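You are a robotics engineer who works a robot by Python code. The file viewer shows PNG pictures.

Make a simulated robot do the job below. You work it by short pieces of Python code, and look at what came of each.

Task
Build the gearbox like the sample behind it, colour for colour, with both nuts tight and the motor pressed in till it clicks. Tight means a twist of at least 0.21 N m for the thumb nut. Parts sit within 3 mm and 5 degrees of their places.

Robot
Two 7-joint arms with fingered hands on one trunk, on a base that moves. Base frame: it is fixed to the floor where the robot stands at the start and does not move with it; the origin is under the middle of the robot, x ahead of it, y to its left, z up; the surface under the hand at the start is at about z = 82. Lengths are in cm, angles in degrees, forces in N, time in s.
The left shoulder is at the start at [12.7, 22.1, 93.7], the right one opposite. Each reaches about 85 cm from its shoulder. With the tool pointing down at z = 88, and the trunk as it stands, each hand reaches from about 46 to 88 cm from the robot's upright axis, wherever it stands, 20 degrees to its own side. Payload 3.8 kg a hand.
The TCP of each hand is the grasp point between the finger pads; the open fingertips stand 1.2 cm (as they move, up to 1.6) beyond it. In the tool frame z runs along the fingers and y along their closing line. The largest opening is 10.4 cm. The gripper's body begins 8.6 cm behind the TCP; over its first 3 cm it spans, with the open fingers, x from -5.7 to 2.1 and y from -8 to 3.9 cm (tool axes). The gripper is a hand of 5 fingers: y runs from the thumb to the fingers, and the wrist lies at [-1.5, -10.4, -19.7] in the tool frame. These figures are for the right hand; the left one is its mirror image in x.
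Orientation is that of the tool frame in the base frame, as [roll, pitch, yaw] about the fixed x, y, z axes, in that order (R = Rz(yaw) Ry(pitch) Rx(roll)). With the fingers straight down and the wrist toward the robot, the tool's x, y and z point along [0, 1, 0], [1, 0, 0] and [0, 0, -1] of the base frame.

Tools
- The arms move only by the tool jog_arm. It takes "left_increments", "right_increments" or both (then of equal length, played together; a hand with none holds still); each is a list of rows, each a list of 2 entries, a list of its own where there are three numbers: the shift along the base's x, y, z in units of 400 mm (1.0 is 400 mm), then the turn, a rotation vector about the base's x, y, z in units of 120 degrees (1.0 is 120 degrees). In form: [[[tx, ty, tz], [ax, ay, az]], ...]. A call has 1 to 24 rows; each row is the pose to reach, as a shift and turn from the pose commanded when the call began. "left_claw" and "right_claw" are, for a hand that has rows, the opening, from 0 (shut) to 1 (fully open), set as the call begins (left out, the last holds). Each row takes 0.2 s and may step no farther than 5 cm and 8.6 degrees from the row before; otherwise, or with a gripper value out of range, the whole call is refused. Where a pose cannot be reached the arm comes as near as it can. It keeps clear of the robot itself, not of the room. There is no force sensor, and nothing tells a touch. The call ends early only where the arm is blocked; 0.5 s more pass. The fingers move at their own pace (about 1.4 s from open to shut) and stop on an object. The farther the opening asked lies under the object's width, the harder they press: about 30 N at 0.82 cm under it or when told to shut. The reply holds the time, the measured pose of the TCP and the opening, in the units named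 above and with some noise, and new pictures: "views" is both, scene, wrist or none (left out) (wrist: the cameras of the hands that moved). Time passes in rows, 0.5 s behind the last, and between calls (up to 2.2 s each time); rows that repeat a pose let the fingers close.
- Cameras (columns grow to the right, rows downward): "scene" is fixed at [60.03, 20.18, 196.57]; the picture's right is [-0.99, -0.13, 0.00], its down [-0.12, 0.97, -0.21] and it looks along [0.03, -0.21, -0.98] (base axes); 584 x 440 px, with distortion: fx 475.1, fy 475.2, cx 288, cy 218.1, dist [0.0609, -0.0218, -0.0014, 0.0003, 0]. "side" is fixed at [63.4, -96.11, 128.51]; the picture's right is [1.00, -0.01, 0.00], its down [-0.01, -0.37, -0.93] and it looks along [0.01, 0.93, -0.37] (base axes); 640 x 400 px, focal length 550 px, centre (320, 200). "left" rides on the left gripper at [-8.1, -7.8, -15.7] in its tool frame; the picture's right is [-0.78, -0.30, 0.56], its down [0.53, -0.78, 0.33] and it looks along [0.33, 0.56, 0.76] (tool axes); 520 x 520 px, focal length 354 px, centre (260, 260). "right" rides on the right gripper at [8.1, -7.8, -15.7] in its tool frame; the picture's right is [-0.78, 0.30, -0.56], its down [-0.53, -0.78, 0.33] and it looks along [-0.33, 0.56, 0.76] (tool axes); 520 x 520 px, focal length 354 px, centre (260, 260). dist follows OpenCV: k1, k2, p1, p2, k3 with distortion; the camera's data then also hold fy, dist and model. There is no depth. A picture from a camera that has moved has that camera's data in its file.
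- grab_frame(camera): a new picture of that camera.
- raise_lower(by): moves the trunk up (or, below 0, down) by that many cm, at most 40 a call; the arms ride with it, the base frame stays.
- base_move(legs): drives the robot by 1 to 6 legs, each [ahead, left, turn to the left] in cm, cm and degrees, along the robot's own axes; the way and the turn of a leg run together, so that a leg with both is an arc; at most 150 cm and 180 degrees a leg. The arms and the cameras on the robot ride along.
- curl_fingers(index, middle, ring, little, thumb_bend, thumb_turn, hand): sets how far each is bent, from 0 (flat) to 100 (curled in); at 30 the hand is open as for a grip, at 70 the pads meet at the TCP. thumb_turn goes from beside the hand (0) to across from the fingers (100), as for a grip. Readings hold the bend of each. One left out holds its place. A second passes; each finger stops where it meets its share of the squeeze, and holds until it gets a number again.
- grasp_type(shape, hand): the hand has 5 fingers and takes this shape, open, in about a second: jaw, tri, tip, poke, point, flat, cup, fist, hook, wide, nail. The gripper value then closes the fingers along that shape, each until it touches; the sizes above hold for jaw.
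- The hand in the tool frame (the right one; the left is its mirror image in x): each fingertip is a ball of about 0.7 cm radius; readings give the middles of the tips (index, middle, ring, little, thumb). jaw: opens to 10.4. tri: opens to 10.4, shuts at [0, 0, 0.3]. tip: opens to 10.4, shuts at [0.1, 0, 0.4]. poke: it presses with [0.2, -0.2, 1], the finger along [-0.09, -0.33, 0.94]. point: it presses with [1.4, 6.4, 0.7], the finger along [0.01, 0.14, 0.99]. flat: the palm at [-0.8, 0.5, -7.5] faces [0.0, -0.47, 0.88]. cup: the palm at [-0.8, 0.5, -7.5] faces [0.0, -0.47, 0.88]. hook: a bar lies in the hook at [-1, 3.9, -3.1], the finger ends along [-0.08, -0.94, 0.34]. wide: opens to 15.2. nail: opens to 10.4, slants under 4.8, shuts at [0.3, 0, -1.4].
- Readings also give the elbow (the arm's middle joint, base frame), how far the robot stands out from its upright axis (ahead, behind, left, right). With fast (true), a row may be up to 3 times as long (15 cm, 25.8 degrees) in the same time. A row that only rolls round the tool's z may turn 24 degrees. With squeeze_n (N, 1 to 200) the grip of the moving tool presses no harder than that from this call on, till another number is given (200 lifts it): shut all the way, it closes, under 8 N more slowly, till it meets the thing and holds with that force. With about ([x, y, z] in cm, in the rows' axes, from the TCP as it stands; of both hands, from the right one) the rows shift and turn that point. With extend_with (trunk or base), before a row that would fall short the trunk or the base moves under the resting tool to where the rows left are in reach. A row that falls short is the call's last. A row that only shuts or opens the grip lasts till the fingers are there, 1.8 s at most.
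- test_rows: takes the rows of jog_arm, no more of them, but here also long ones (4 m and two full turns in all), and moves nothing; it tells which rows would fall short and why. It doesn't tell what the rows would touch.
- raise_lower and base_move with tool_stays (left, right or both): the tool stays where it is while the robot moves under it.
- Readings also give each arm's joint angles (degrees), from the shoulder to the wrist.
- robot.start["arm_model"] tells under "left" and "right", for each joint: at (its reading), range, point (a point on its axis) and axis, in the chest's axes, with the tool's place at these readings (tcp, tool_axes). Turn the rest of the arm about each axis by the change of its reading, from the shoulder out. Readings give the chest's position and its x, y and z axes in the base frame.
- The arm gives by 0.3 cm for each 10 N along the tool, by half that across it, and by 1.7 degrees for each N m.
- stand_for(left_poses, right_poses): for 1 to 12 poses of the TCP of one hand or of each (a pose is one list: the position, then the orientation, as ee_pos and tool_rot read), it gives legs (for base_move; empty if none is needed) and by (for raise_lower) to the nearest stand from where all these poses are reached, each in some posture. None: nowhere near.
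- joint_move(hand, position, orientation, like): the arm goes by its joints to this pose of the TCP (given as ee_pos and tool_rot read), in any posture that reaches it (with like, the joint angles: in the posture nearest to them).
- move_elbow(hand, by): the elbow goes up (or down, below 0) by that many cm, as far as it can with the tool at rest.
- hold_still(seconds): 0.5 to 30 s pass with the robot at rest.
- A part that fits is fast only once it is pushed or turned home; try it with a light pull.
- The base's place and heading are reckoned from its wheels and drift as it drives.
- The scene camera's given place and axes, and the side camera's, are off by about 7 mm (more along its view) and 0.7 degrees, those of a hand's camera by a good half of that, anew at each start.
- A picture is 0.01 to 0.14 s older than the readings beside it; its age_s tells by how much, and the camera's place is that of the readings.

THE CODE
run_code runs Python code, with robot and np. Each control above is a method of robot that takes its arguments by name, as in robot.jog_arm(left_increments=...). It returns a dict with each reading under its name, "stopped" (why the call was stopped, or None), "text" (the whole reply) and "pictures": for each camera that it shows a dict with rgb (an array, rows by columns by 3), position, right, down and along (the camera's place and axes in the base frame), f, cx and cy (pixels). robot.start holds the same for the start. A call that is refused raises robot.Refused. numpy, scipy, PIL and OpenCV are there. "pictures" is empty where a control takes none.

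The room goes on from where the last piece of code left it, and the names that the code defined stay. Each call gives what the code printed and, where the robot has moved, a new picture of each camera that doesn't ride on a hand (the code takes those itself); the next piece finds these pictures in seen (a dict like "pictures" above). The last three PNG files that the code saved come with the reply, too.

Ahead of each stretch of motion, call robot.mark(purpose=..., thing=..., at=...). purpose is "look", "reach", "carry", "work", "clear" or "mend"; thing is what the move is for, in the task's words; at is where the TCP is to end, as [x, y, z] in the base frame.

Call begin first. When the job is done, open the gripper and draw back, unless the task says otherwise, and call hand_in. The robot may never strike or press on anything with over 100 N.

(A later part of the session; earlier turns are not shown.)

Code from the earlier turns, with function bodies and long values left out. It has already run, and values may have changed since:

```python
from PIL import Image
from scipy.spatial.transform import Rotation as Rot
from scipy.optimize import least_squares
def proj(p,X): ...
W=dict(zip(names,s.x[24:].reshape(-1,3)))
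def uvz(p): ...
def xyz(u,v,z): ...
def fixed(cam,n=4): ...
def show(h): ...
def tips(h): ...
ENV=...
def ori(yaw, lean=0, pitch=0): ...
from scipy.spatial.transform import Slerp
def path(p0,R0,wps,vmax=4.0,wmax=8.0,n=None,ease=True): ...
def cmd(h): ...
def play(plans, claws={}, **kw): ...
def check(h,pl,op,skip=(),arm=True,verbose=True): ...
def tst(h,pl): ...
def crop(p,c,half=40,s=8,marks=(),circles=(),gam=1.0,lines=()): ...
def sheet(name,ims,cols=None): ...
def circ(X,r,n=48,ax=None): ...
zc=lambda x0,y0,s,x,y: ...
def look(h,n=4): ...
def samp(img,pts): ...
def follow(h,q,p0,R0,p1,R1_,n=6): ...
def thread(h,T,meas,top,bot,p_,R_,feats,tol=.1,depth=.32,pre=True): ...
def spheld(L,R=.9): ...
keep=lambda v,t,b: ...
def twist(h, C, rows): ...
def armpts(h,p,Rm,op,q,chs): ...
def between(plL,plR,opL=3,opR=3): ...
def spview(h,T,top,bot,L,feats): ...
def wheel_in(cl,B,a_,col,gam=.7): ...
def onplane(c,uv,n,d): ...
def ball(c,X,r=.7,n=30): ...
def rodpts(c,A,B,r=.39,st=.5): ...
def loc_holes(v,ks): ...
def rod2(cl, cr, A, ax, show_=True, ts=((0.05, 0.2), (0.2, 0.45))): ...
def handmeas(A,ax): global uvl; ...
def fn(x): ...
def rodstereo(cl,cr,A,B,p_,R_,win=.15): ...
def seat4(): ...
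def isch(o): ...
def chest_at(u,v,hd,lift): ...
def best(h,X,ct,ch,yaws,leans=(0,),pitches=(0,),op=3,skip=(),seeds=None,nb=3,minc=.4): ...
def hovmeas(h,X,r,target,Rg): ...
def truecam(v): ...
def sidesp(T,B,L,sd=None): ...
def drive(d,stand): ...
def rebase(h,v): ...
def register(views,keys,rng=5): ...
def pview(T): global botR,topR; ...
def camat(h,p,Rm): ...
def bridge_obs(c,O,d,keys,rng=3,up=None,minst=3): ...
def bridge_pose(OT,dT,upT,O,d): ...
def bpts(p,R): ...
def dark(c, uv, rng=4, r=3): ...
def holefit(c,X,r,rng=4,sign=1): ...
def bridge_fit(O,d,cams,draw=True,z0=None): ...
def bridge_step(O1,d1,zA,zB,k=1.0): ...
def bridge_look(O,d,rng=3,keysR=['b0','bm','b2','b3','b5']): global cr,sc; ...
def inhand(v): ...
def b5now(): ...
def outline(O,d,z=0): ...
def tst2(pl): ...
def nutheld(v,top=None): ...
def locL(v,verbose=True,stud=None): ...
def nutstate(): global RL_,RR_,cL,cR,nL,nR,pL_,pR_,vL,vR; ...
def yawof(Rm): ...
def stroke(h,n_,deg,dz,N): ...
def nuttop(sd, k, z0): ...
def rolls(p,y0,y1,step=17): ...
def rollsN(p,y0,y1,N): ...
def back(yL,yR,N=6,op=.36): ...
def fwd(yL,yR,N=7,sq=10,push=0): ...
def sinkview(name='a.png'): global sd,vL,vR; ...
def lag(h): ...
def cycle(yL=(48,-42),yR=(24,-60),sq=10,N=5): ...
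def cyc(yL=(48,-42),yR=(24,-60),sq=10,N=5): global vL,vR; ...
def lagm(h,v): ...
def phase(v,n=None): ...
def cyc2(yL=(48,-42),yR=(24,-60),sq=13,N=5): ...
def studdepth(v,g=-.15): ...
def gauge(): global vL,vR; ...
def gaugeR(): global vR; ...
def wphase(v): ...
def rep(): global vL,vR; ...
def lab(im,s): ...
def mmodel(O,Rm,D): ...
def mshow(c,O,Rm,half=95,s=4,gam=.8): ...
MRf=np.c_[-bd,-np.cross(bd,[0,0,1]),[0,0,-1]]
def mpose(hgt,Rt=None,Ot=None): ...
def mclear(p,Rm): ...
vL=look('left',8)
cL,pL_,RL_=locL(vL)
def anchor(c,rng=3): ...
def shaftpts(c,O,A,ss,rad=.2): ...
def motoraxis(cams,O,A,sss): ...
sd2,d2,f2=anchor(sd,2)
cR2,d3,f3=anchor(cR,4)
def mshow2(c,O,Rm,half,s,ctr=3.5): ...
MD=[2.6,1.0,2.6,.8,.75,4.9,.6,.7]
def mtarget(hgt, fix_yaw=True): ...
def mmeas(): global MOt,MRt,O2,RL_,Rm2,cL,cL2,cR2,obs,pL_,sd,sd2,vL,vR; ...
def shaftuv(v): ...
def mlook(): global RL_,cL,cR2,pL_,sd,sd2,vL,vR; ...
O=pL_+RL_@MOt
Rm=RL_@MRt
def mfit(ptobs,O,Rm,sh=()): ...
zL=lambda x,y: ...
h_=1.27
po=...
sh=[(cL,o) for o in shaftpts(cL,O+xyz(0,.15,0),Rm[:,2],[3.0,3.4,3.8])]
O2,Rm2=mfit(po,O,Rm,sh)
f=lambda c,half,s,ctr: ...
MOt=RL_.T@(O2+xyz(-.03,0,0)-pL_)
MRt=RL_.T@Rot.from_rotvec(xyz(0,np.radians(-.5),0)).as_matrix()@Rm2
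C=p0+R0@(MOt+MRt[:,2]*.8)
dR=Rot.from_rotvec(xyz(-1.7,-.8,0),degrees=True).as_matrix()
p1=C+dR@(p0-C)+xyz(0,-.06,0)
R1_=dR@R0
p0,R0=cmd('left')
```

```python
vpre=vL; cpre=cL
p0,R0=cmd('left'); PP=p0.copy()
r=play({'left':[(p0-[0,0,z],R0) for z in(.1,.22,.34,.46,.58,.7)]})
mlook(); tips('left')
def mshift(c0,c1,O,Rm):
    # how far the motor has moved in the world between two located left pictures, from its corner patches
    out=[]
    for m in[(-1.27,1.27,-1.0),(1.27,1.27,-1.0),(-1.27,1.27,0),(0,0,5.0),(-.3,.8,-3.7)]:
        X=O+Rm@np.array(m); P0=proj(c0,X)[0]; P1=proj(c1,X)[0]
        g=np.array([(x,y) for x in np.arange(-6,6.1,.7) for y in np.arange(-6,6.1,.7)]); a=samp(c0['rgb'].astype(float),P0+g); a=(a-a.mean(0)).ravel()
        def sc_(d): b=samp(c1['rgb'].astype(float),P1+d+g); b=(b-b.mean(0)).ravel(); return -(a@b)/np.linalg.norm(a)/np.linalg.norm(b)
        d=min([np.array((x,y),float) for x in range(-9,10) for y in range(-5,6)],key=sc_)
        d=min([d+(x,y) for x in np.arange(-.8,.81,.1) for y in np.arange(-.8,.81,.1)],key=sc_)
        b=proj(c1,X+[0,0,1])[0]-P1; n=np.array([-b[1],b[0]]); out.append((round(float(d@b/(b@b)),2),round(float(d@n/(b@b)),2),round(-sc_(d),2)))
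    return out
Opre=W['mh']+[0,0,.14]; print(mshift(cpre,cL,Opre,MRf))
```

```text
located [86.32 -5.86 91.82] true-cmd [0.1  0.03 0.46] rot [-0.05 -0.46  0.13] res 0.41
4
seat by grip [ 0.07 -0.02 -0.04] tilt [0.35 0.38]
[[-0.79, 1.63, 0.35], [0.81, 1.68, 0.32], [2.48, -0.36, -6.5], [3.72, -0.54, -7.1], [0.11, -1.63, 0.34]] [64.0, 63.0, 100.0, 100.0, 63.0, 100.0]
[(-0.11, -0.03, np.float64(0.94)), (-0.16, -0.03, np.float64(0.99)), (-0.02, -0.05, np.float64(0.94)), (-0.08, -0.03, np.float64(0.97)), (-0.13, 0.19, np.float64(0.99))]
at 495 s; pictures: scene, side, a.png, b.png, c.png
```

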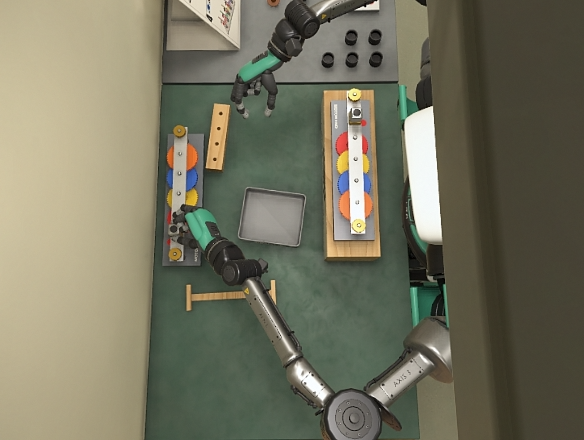

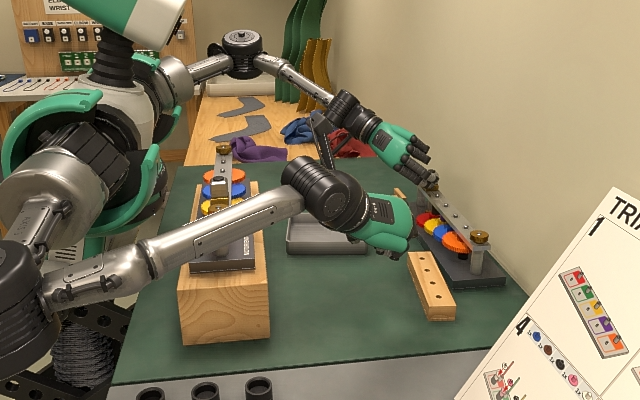

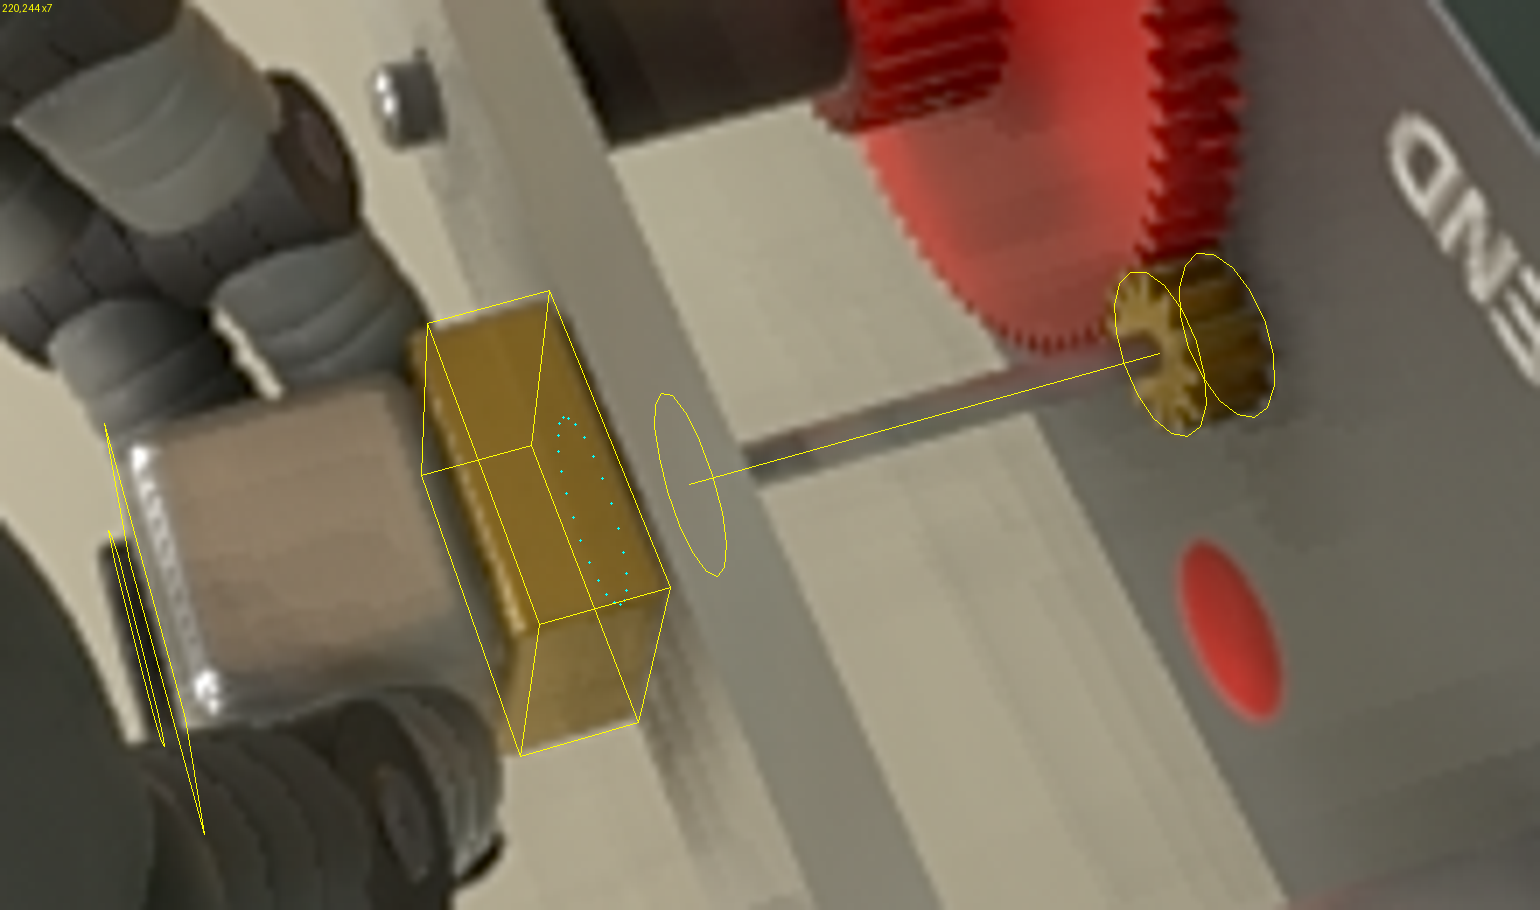

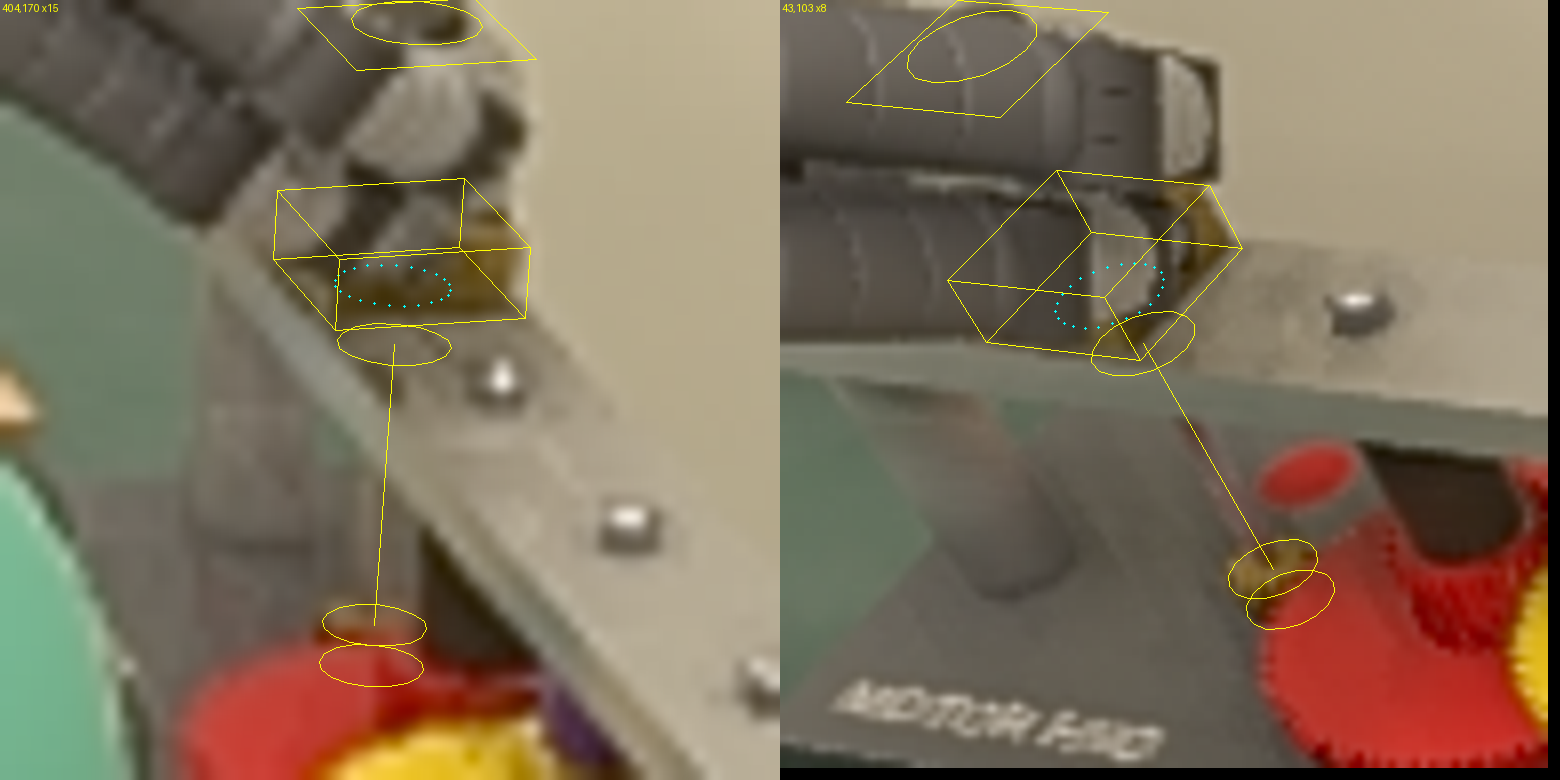

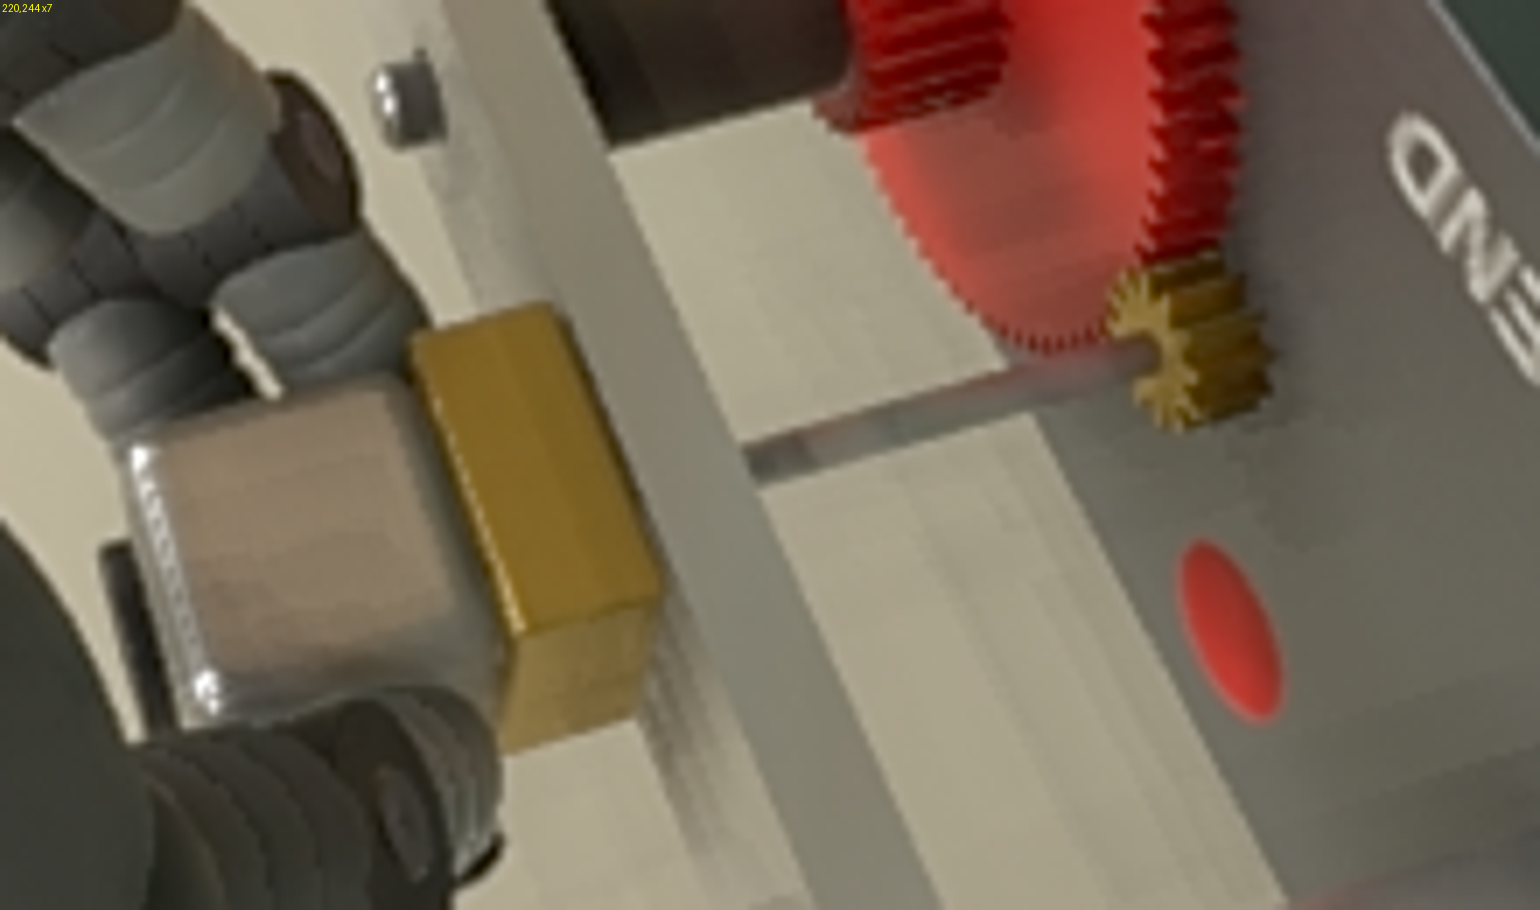

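```python
cpress=cL
p0,R0=cmd('left')
r=play({'left':[(p0-[0,0,z],R0) for z in(.1,.2,.2)]+[(p0+[0,0,z],R0) for z in(.1,.4,.55,.66,.74)]})
mlook(); tips('left'); print(mshift(cpress,cL,W['mh']+[0,0,.02],MRf))
```

```text
located [86.34 -5.86 91.86] true-cmd [ 0.12  0.04 -0.24] rot [ 0.26  0.07 -0.03] res 0.46
4
seat by grip [ 0.06 -0.01 -0.01] tilt [-0.18  0.69]
[[-0.75, 1.56, 0.27], [0.97, 1.62, 0.26], [2.48, -0.36, -6.5], [3.72, -0.54, -7.1], [-0.02, -1.77, 0.33]] [64.0, 63.0, 100.0, 100.0, 62.0, 100.0]
[(0.0, 0.0, np.float64(0.97)), (0.07, -0.0, np.float64(0.99)), (0.0, -0.01, np.float64(0.99)), (-0.01, 0.0, np.float64(0.99)), (0.02, -0.24, np.float64(0.99))]
at 496 s; pictures: scene, side, a.png, b.png, c.png
```

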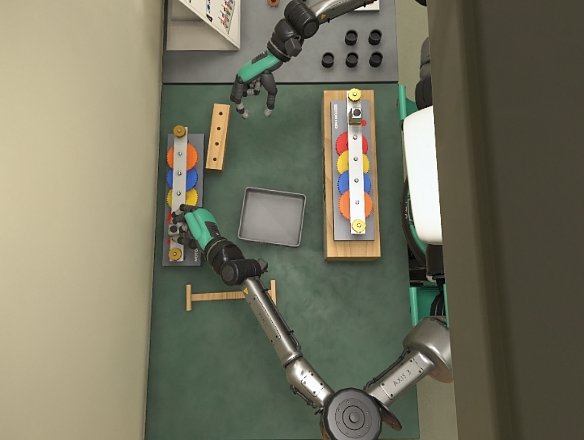

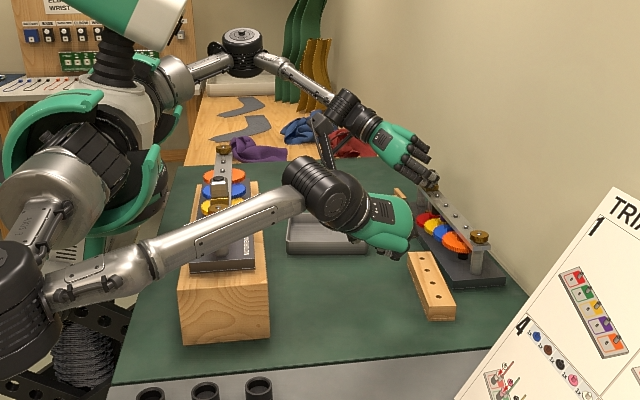

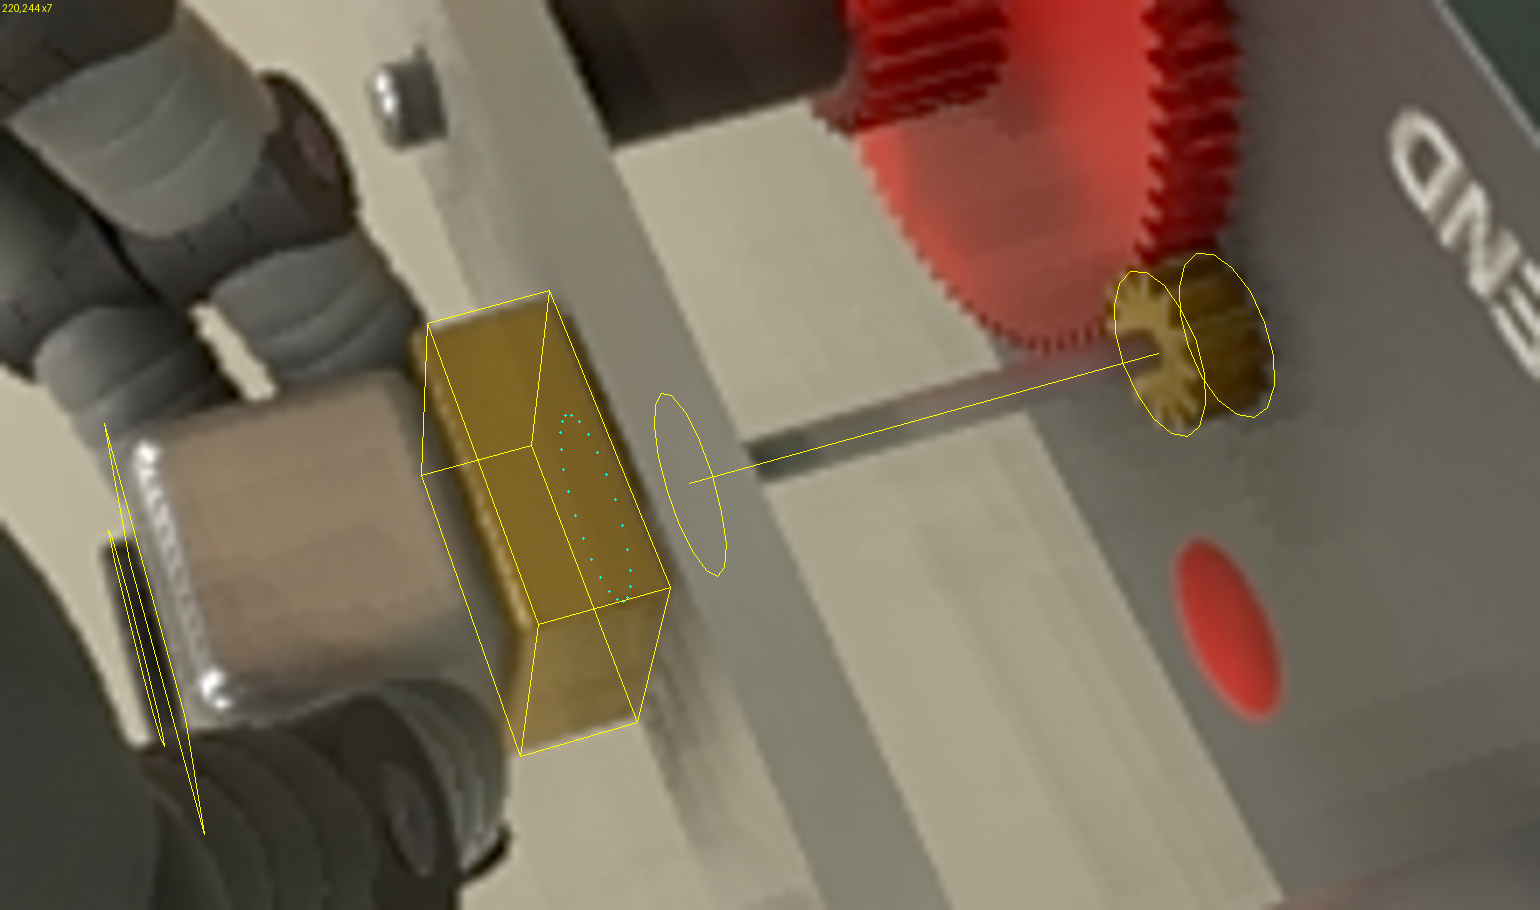

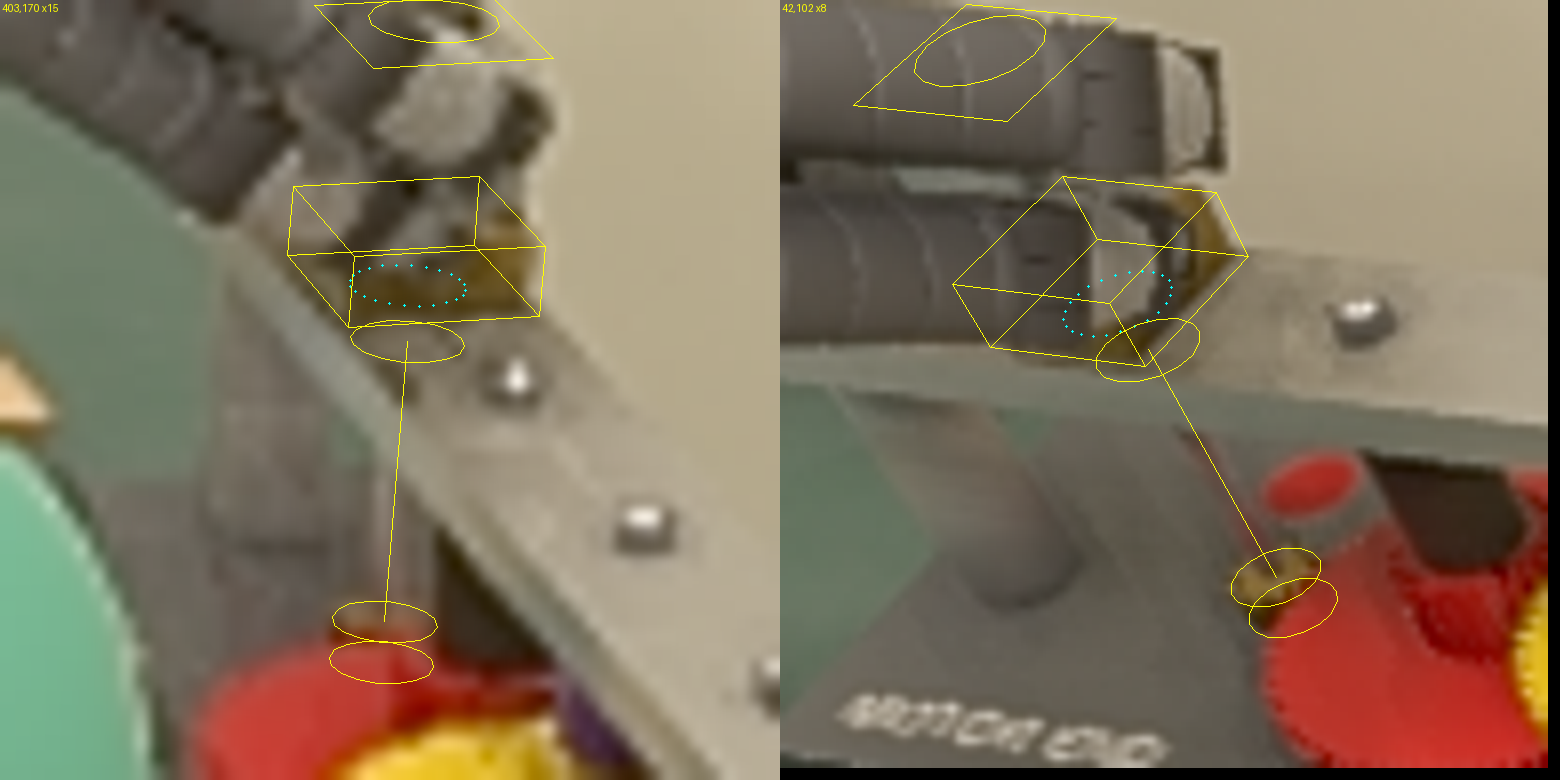

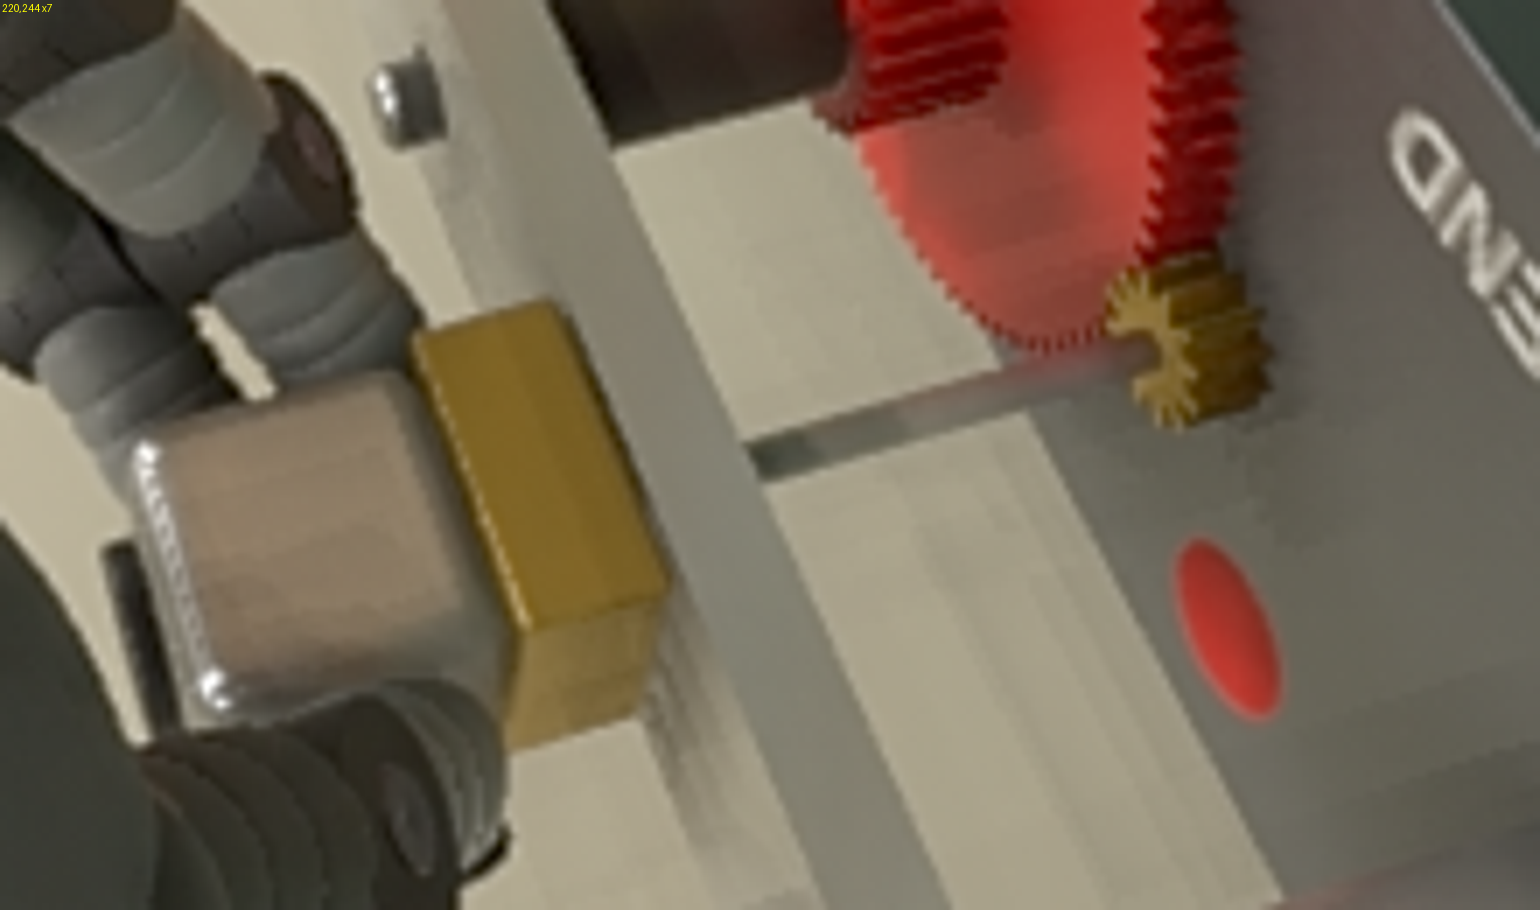

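```python
p0,R0=cmd('left')
r=play({'left':[(p0+[0,0,.11],R0)]})
mlook(); print(mshift(cpress,cL,W['mh']+[0,0,.02],MRf))
```

```text
located [86.36 -5.86 91.9 ] true-cmd [ 0.14  0.04 -0.32] rot [ 0.28  0.18 -0.1 ] res 0.29
4
seat by grip [ 0.08 -0.01  0.02] tilt [-0.29  0.72]
[(0.0, 0.04, np.float64(0.95)), (0.1, -0.01, np.float64(0.98)), (0.01, 0.01, np.float64(0.99)), (-0.0, 0.01, np.float64(0.99)), (0.02, -0.22, np.float64(0.98))]
at 497 s; pictures: scene, side, a.png, b.png, c.png
```

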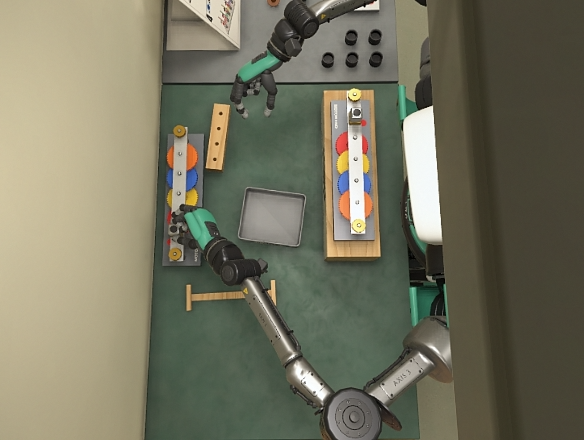

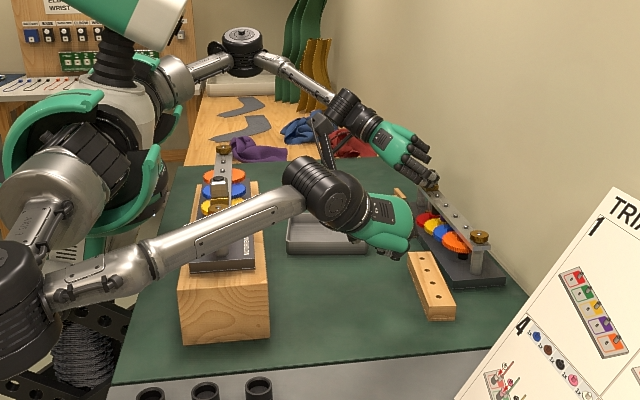

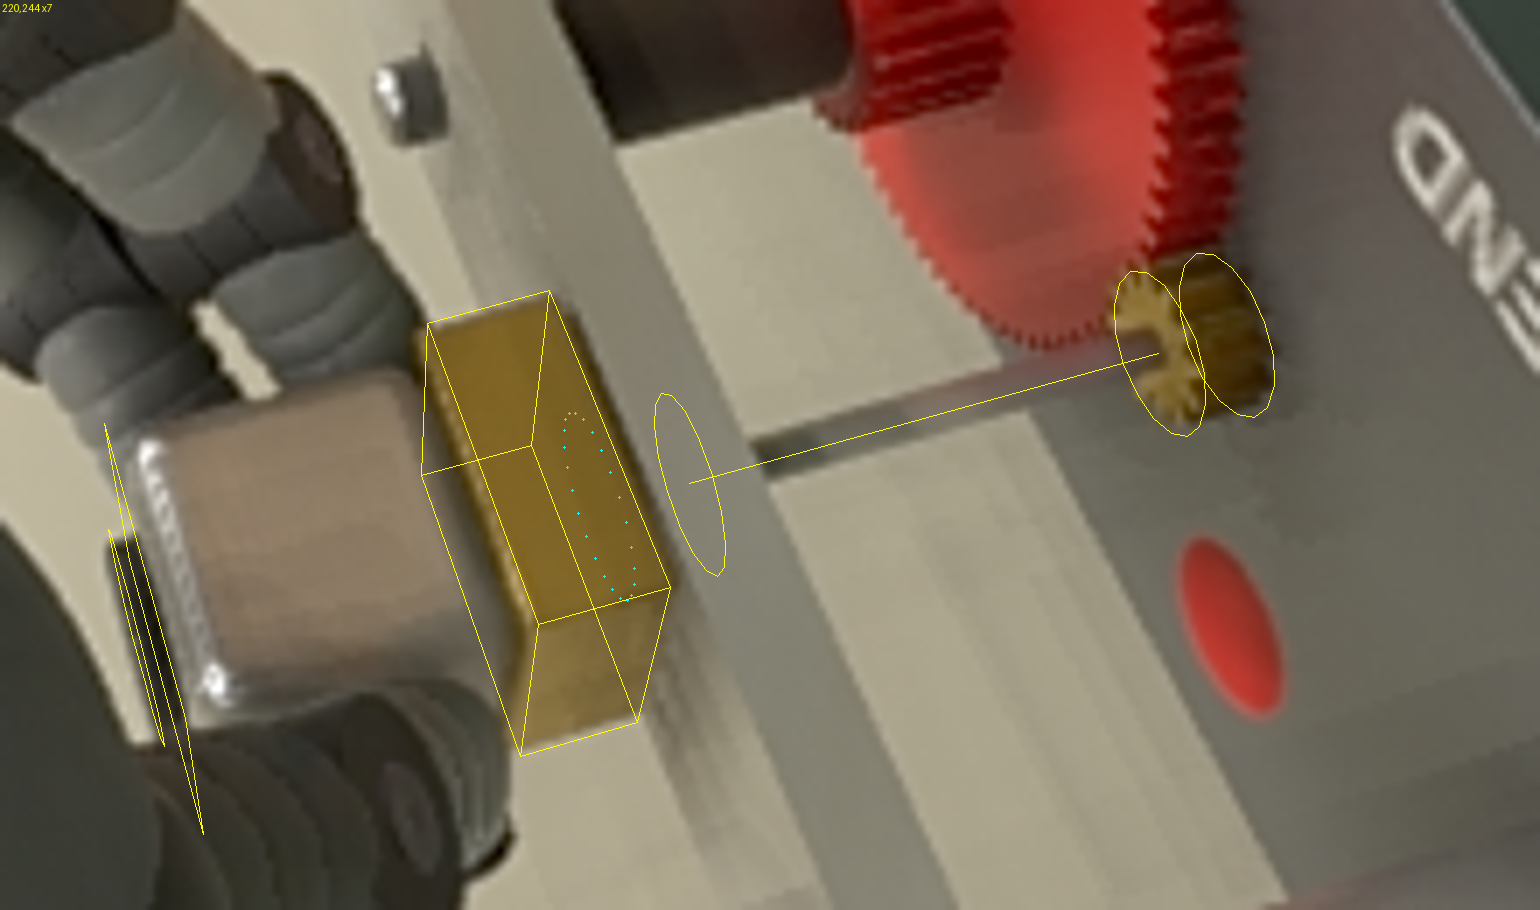

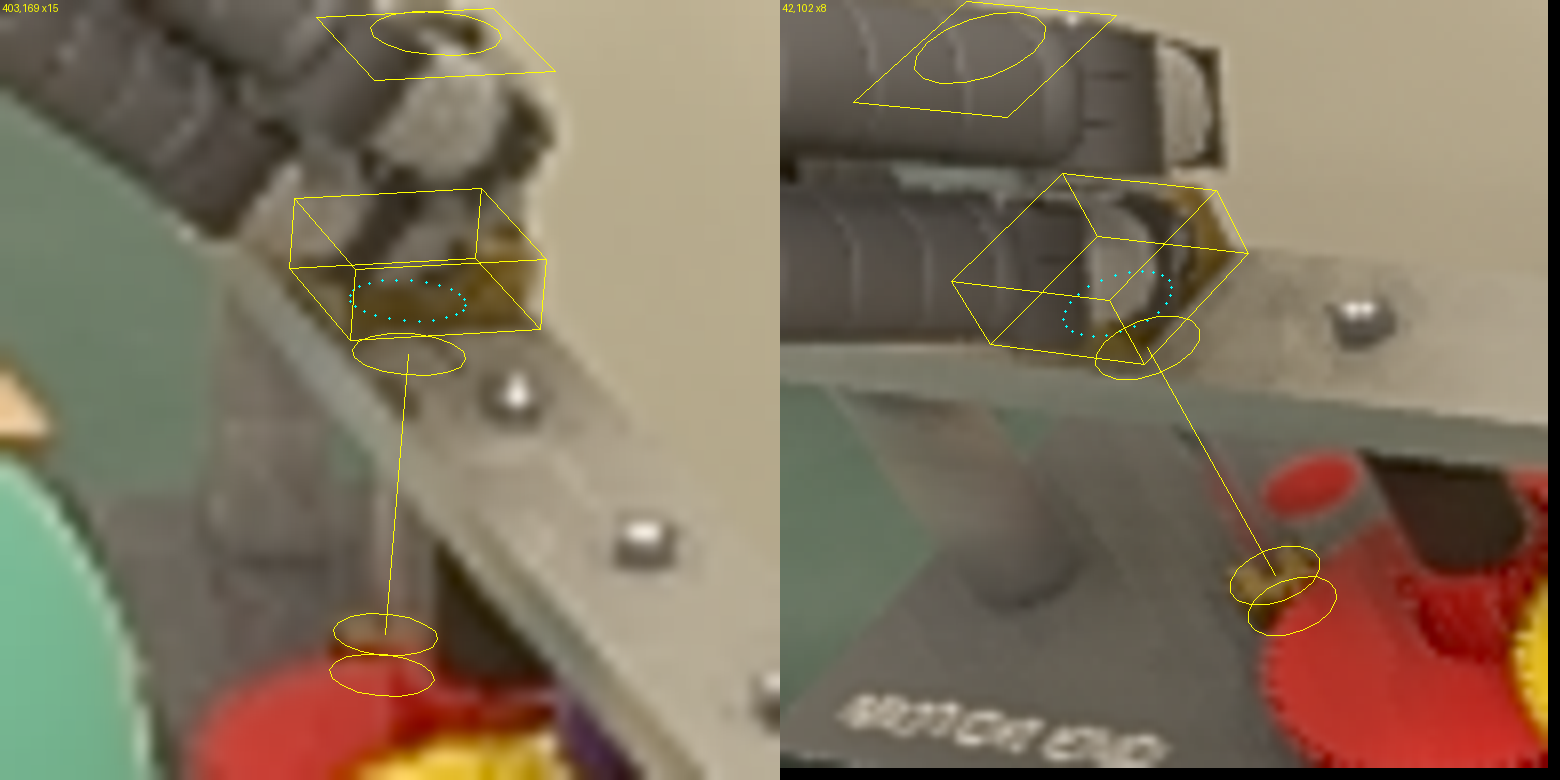

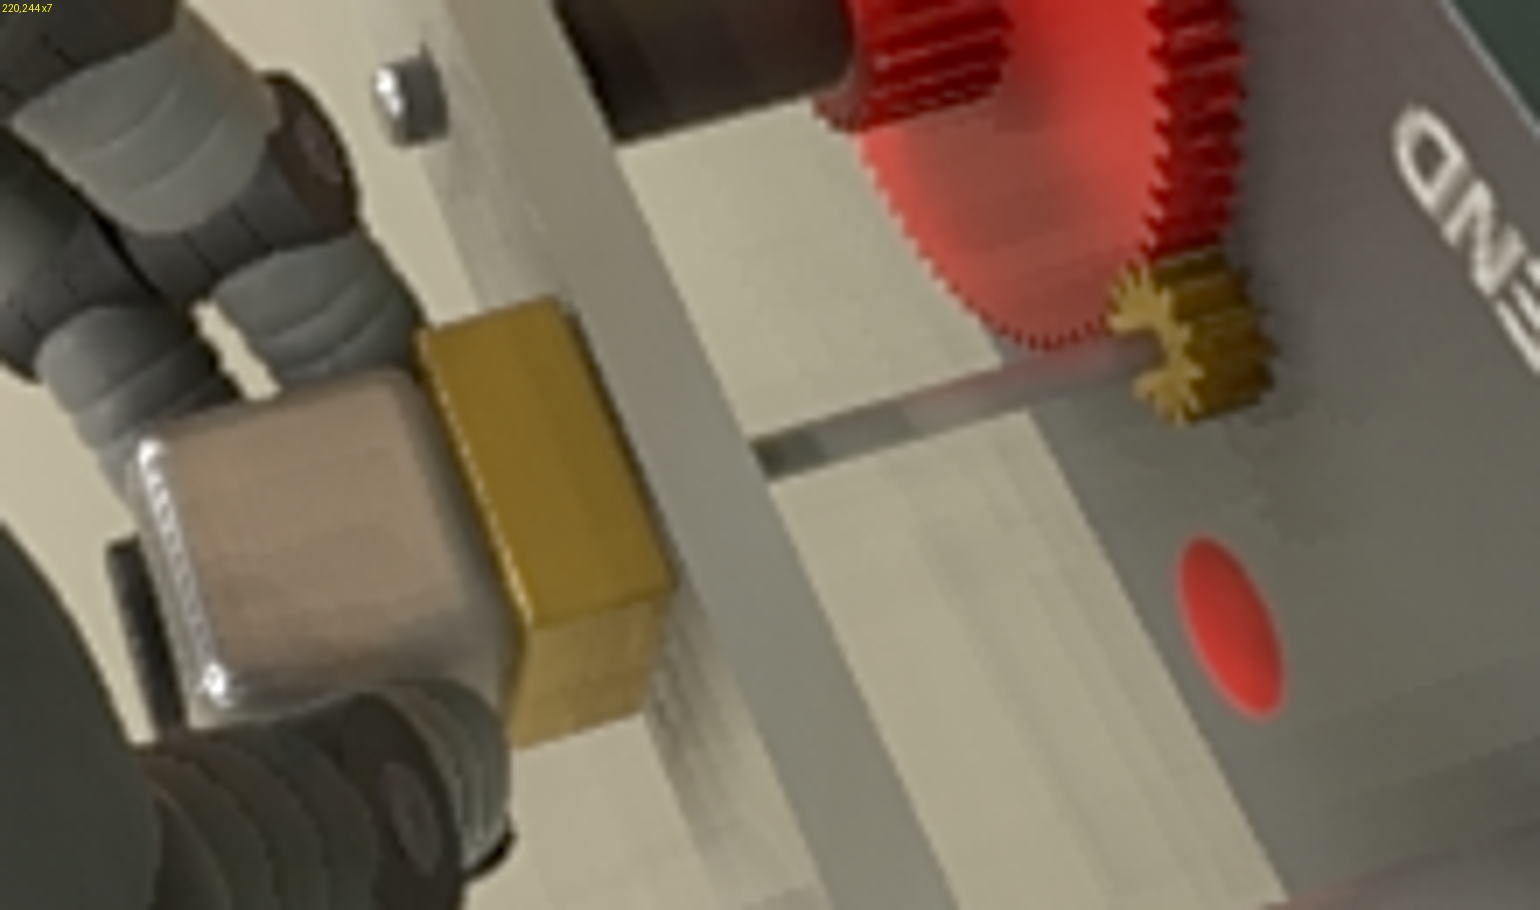

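```python
ENV['motorup']=(85.6,88.3,-7.25,-4.55,89.4,93.3)
p0,R0=cmd('left'); p0=p0-[0,0,.25]
pl=[(p0,R0),(p0,R0)]+path(p0,R0,[(p0+xyz(-2.6,0,1.2),R0),(xyz(79,-5,96),ori(-78,50)),(xyz(74,-4,97.5),ori(-60,42))],vmax=2.8)
check('left',pl[2:],4.0); between(pl,[cmd('right')],4,3.4); tst('left',pl)
robot.mark(purpose='clear',thing='motor',at=[float(x) for x in pl[-1][0]])
r=play({'left':pl},{'left':.38}); show('left')
vL=look('left',8); vR=look('right',8); sd=fixed('side',12); sc=fixed('scene',12)
sheet('a.png',[Image.fromarray(np.clip(v['rgb'],0,255).astype(np.uint8)).resize((780,780),Image.LANCZOS) for v in (vL,vR)])
sheet('b.png',[crop(sc,proj(sc,W['t2'])[0],(40,85),6,[],[],.8),crop(sc,proj(sc,xyz(46.9,-19.5,97))[0],(40,85),6,[],[],.8).rotate(180)])
sheet('c.png',[crop(sd,proj(sd,xyz(86.9,-17,87))[0],(62,62),6,[],[],.7),crop(sd,proj(sd,xyz(46.9,-20,96))[0],(62,62),6,[],[],.7)])
```

```text
rows 7 ik err 0.0 q end [ 135.   41. -106.  126.   58.  -62.   23.] worst [(0.67, 'motorup', 'thumb', 0), (1.98, 'motorup', 'middle', 1), (4.09, 'motorup', 'middle', 2)]
between arms (22.2, 'middle', 'index', 4)
every row is in reach
left t 499.1 uvz [73.87 -4.3  97.45] rot [-179.9, -42.0, 37.5] open 3.96 elbow uvz [ 49.92  30.09 116.77] q [134.6, 40.5, -105.3, 125.7, 58.0, -62.4, 23.7]
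at 499 s; pictures: scene, side, a.png, b.png, c.png
```

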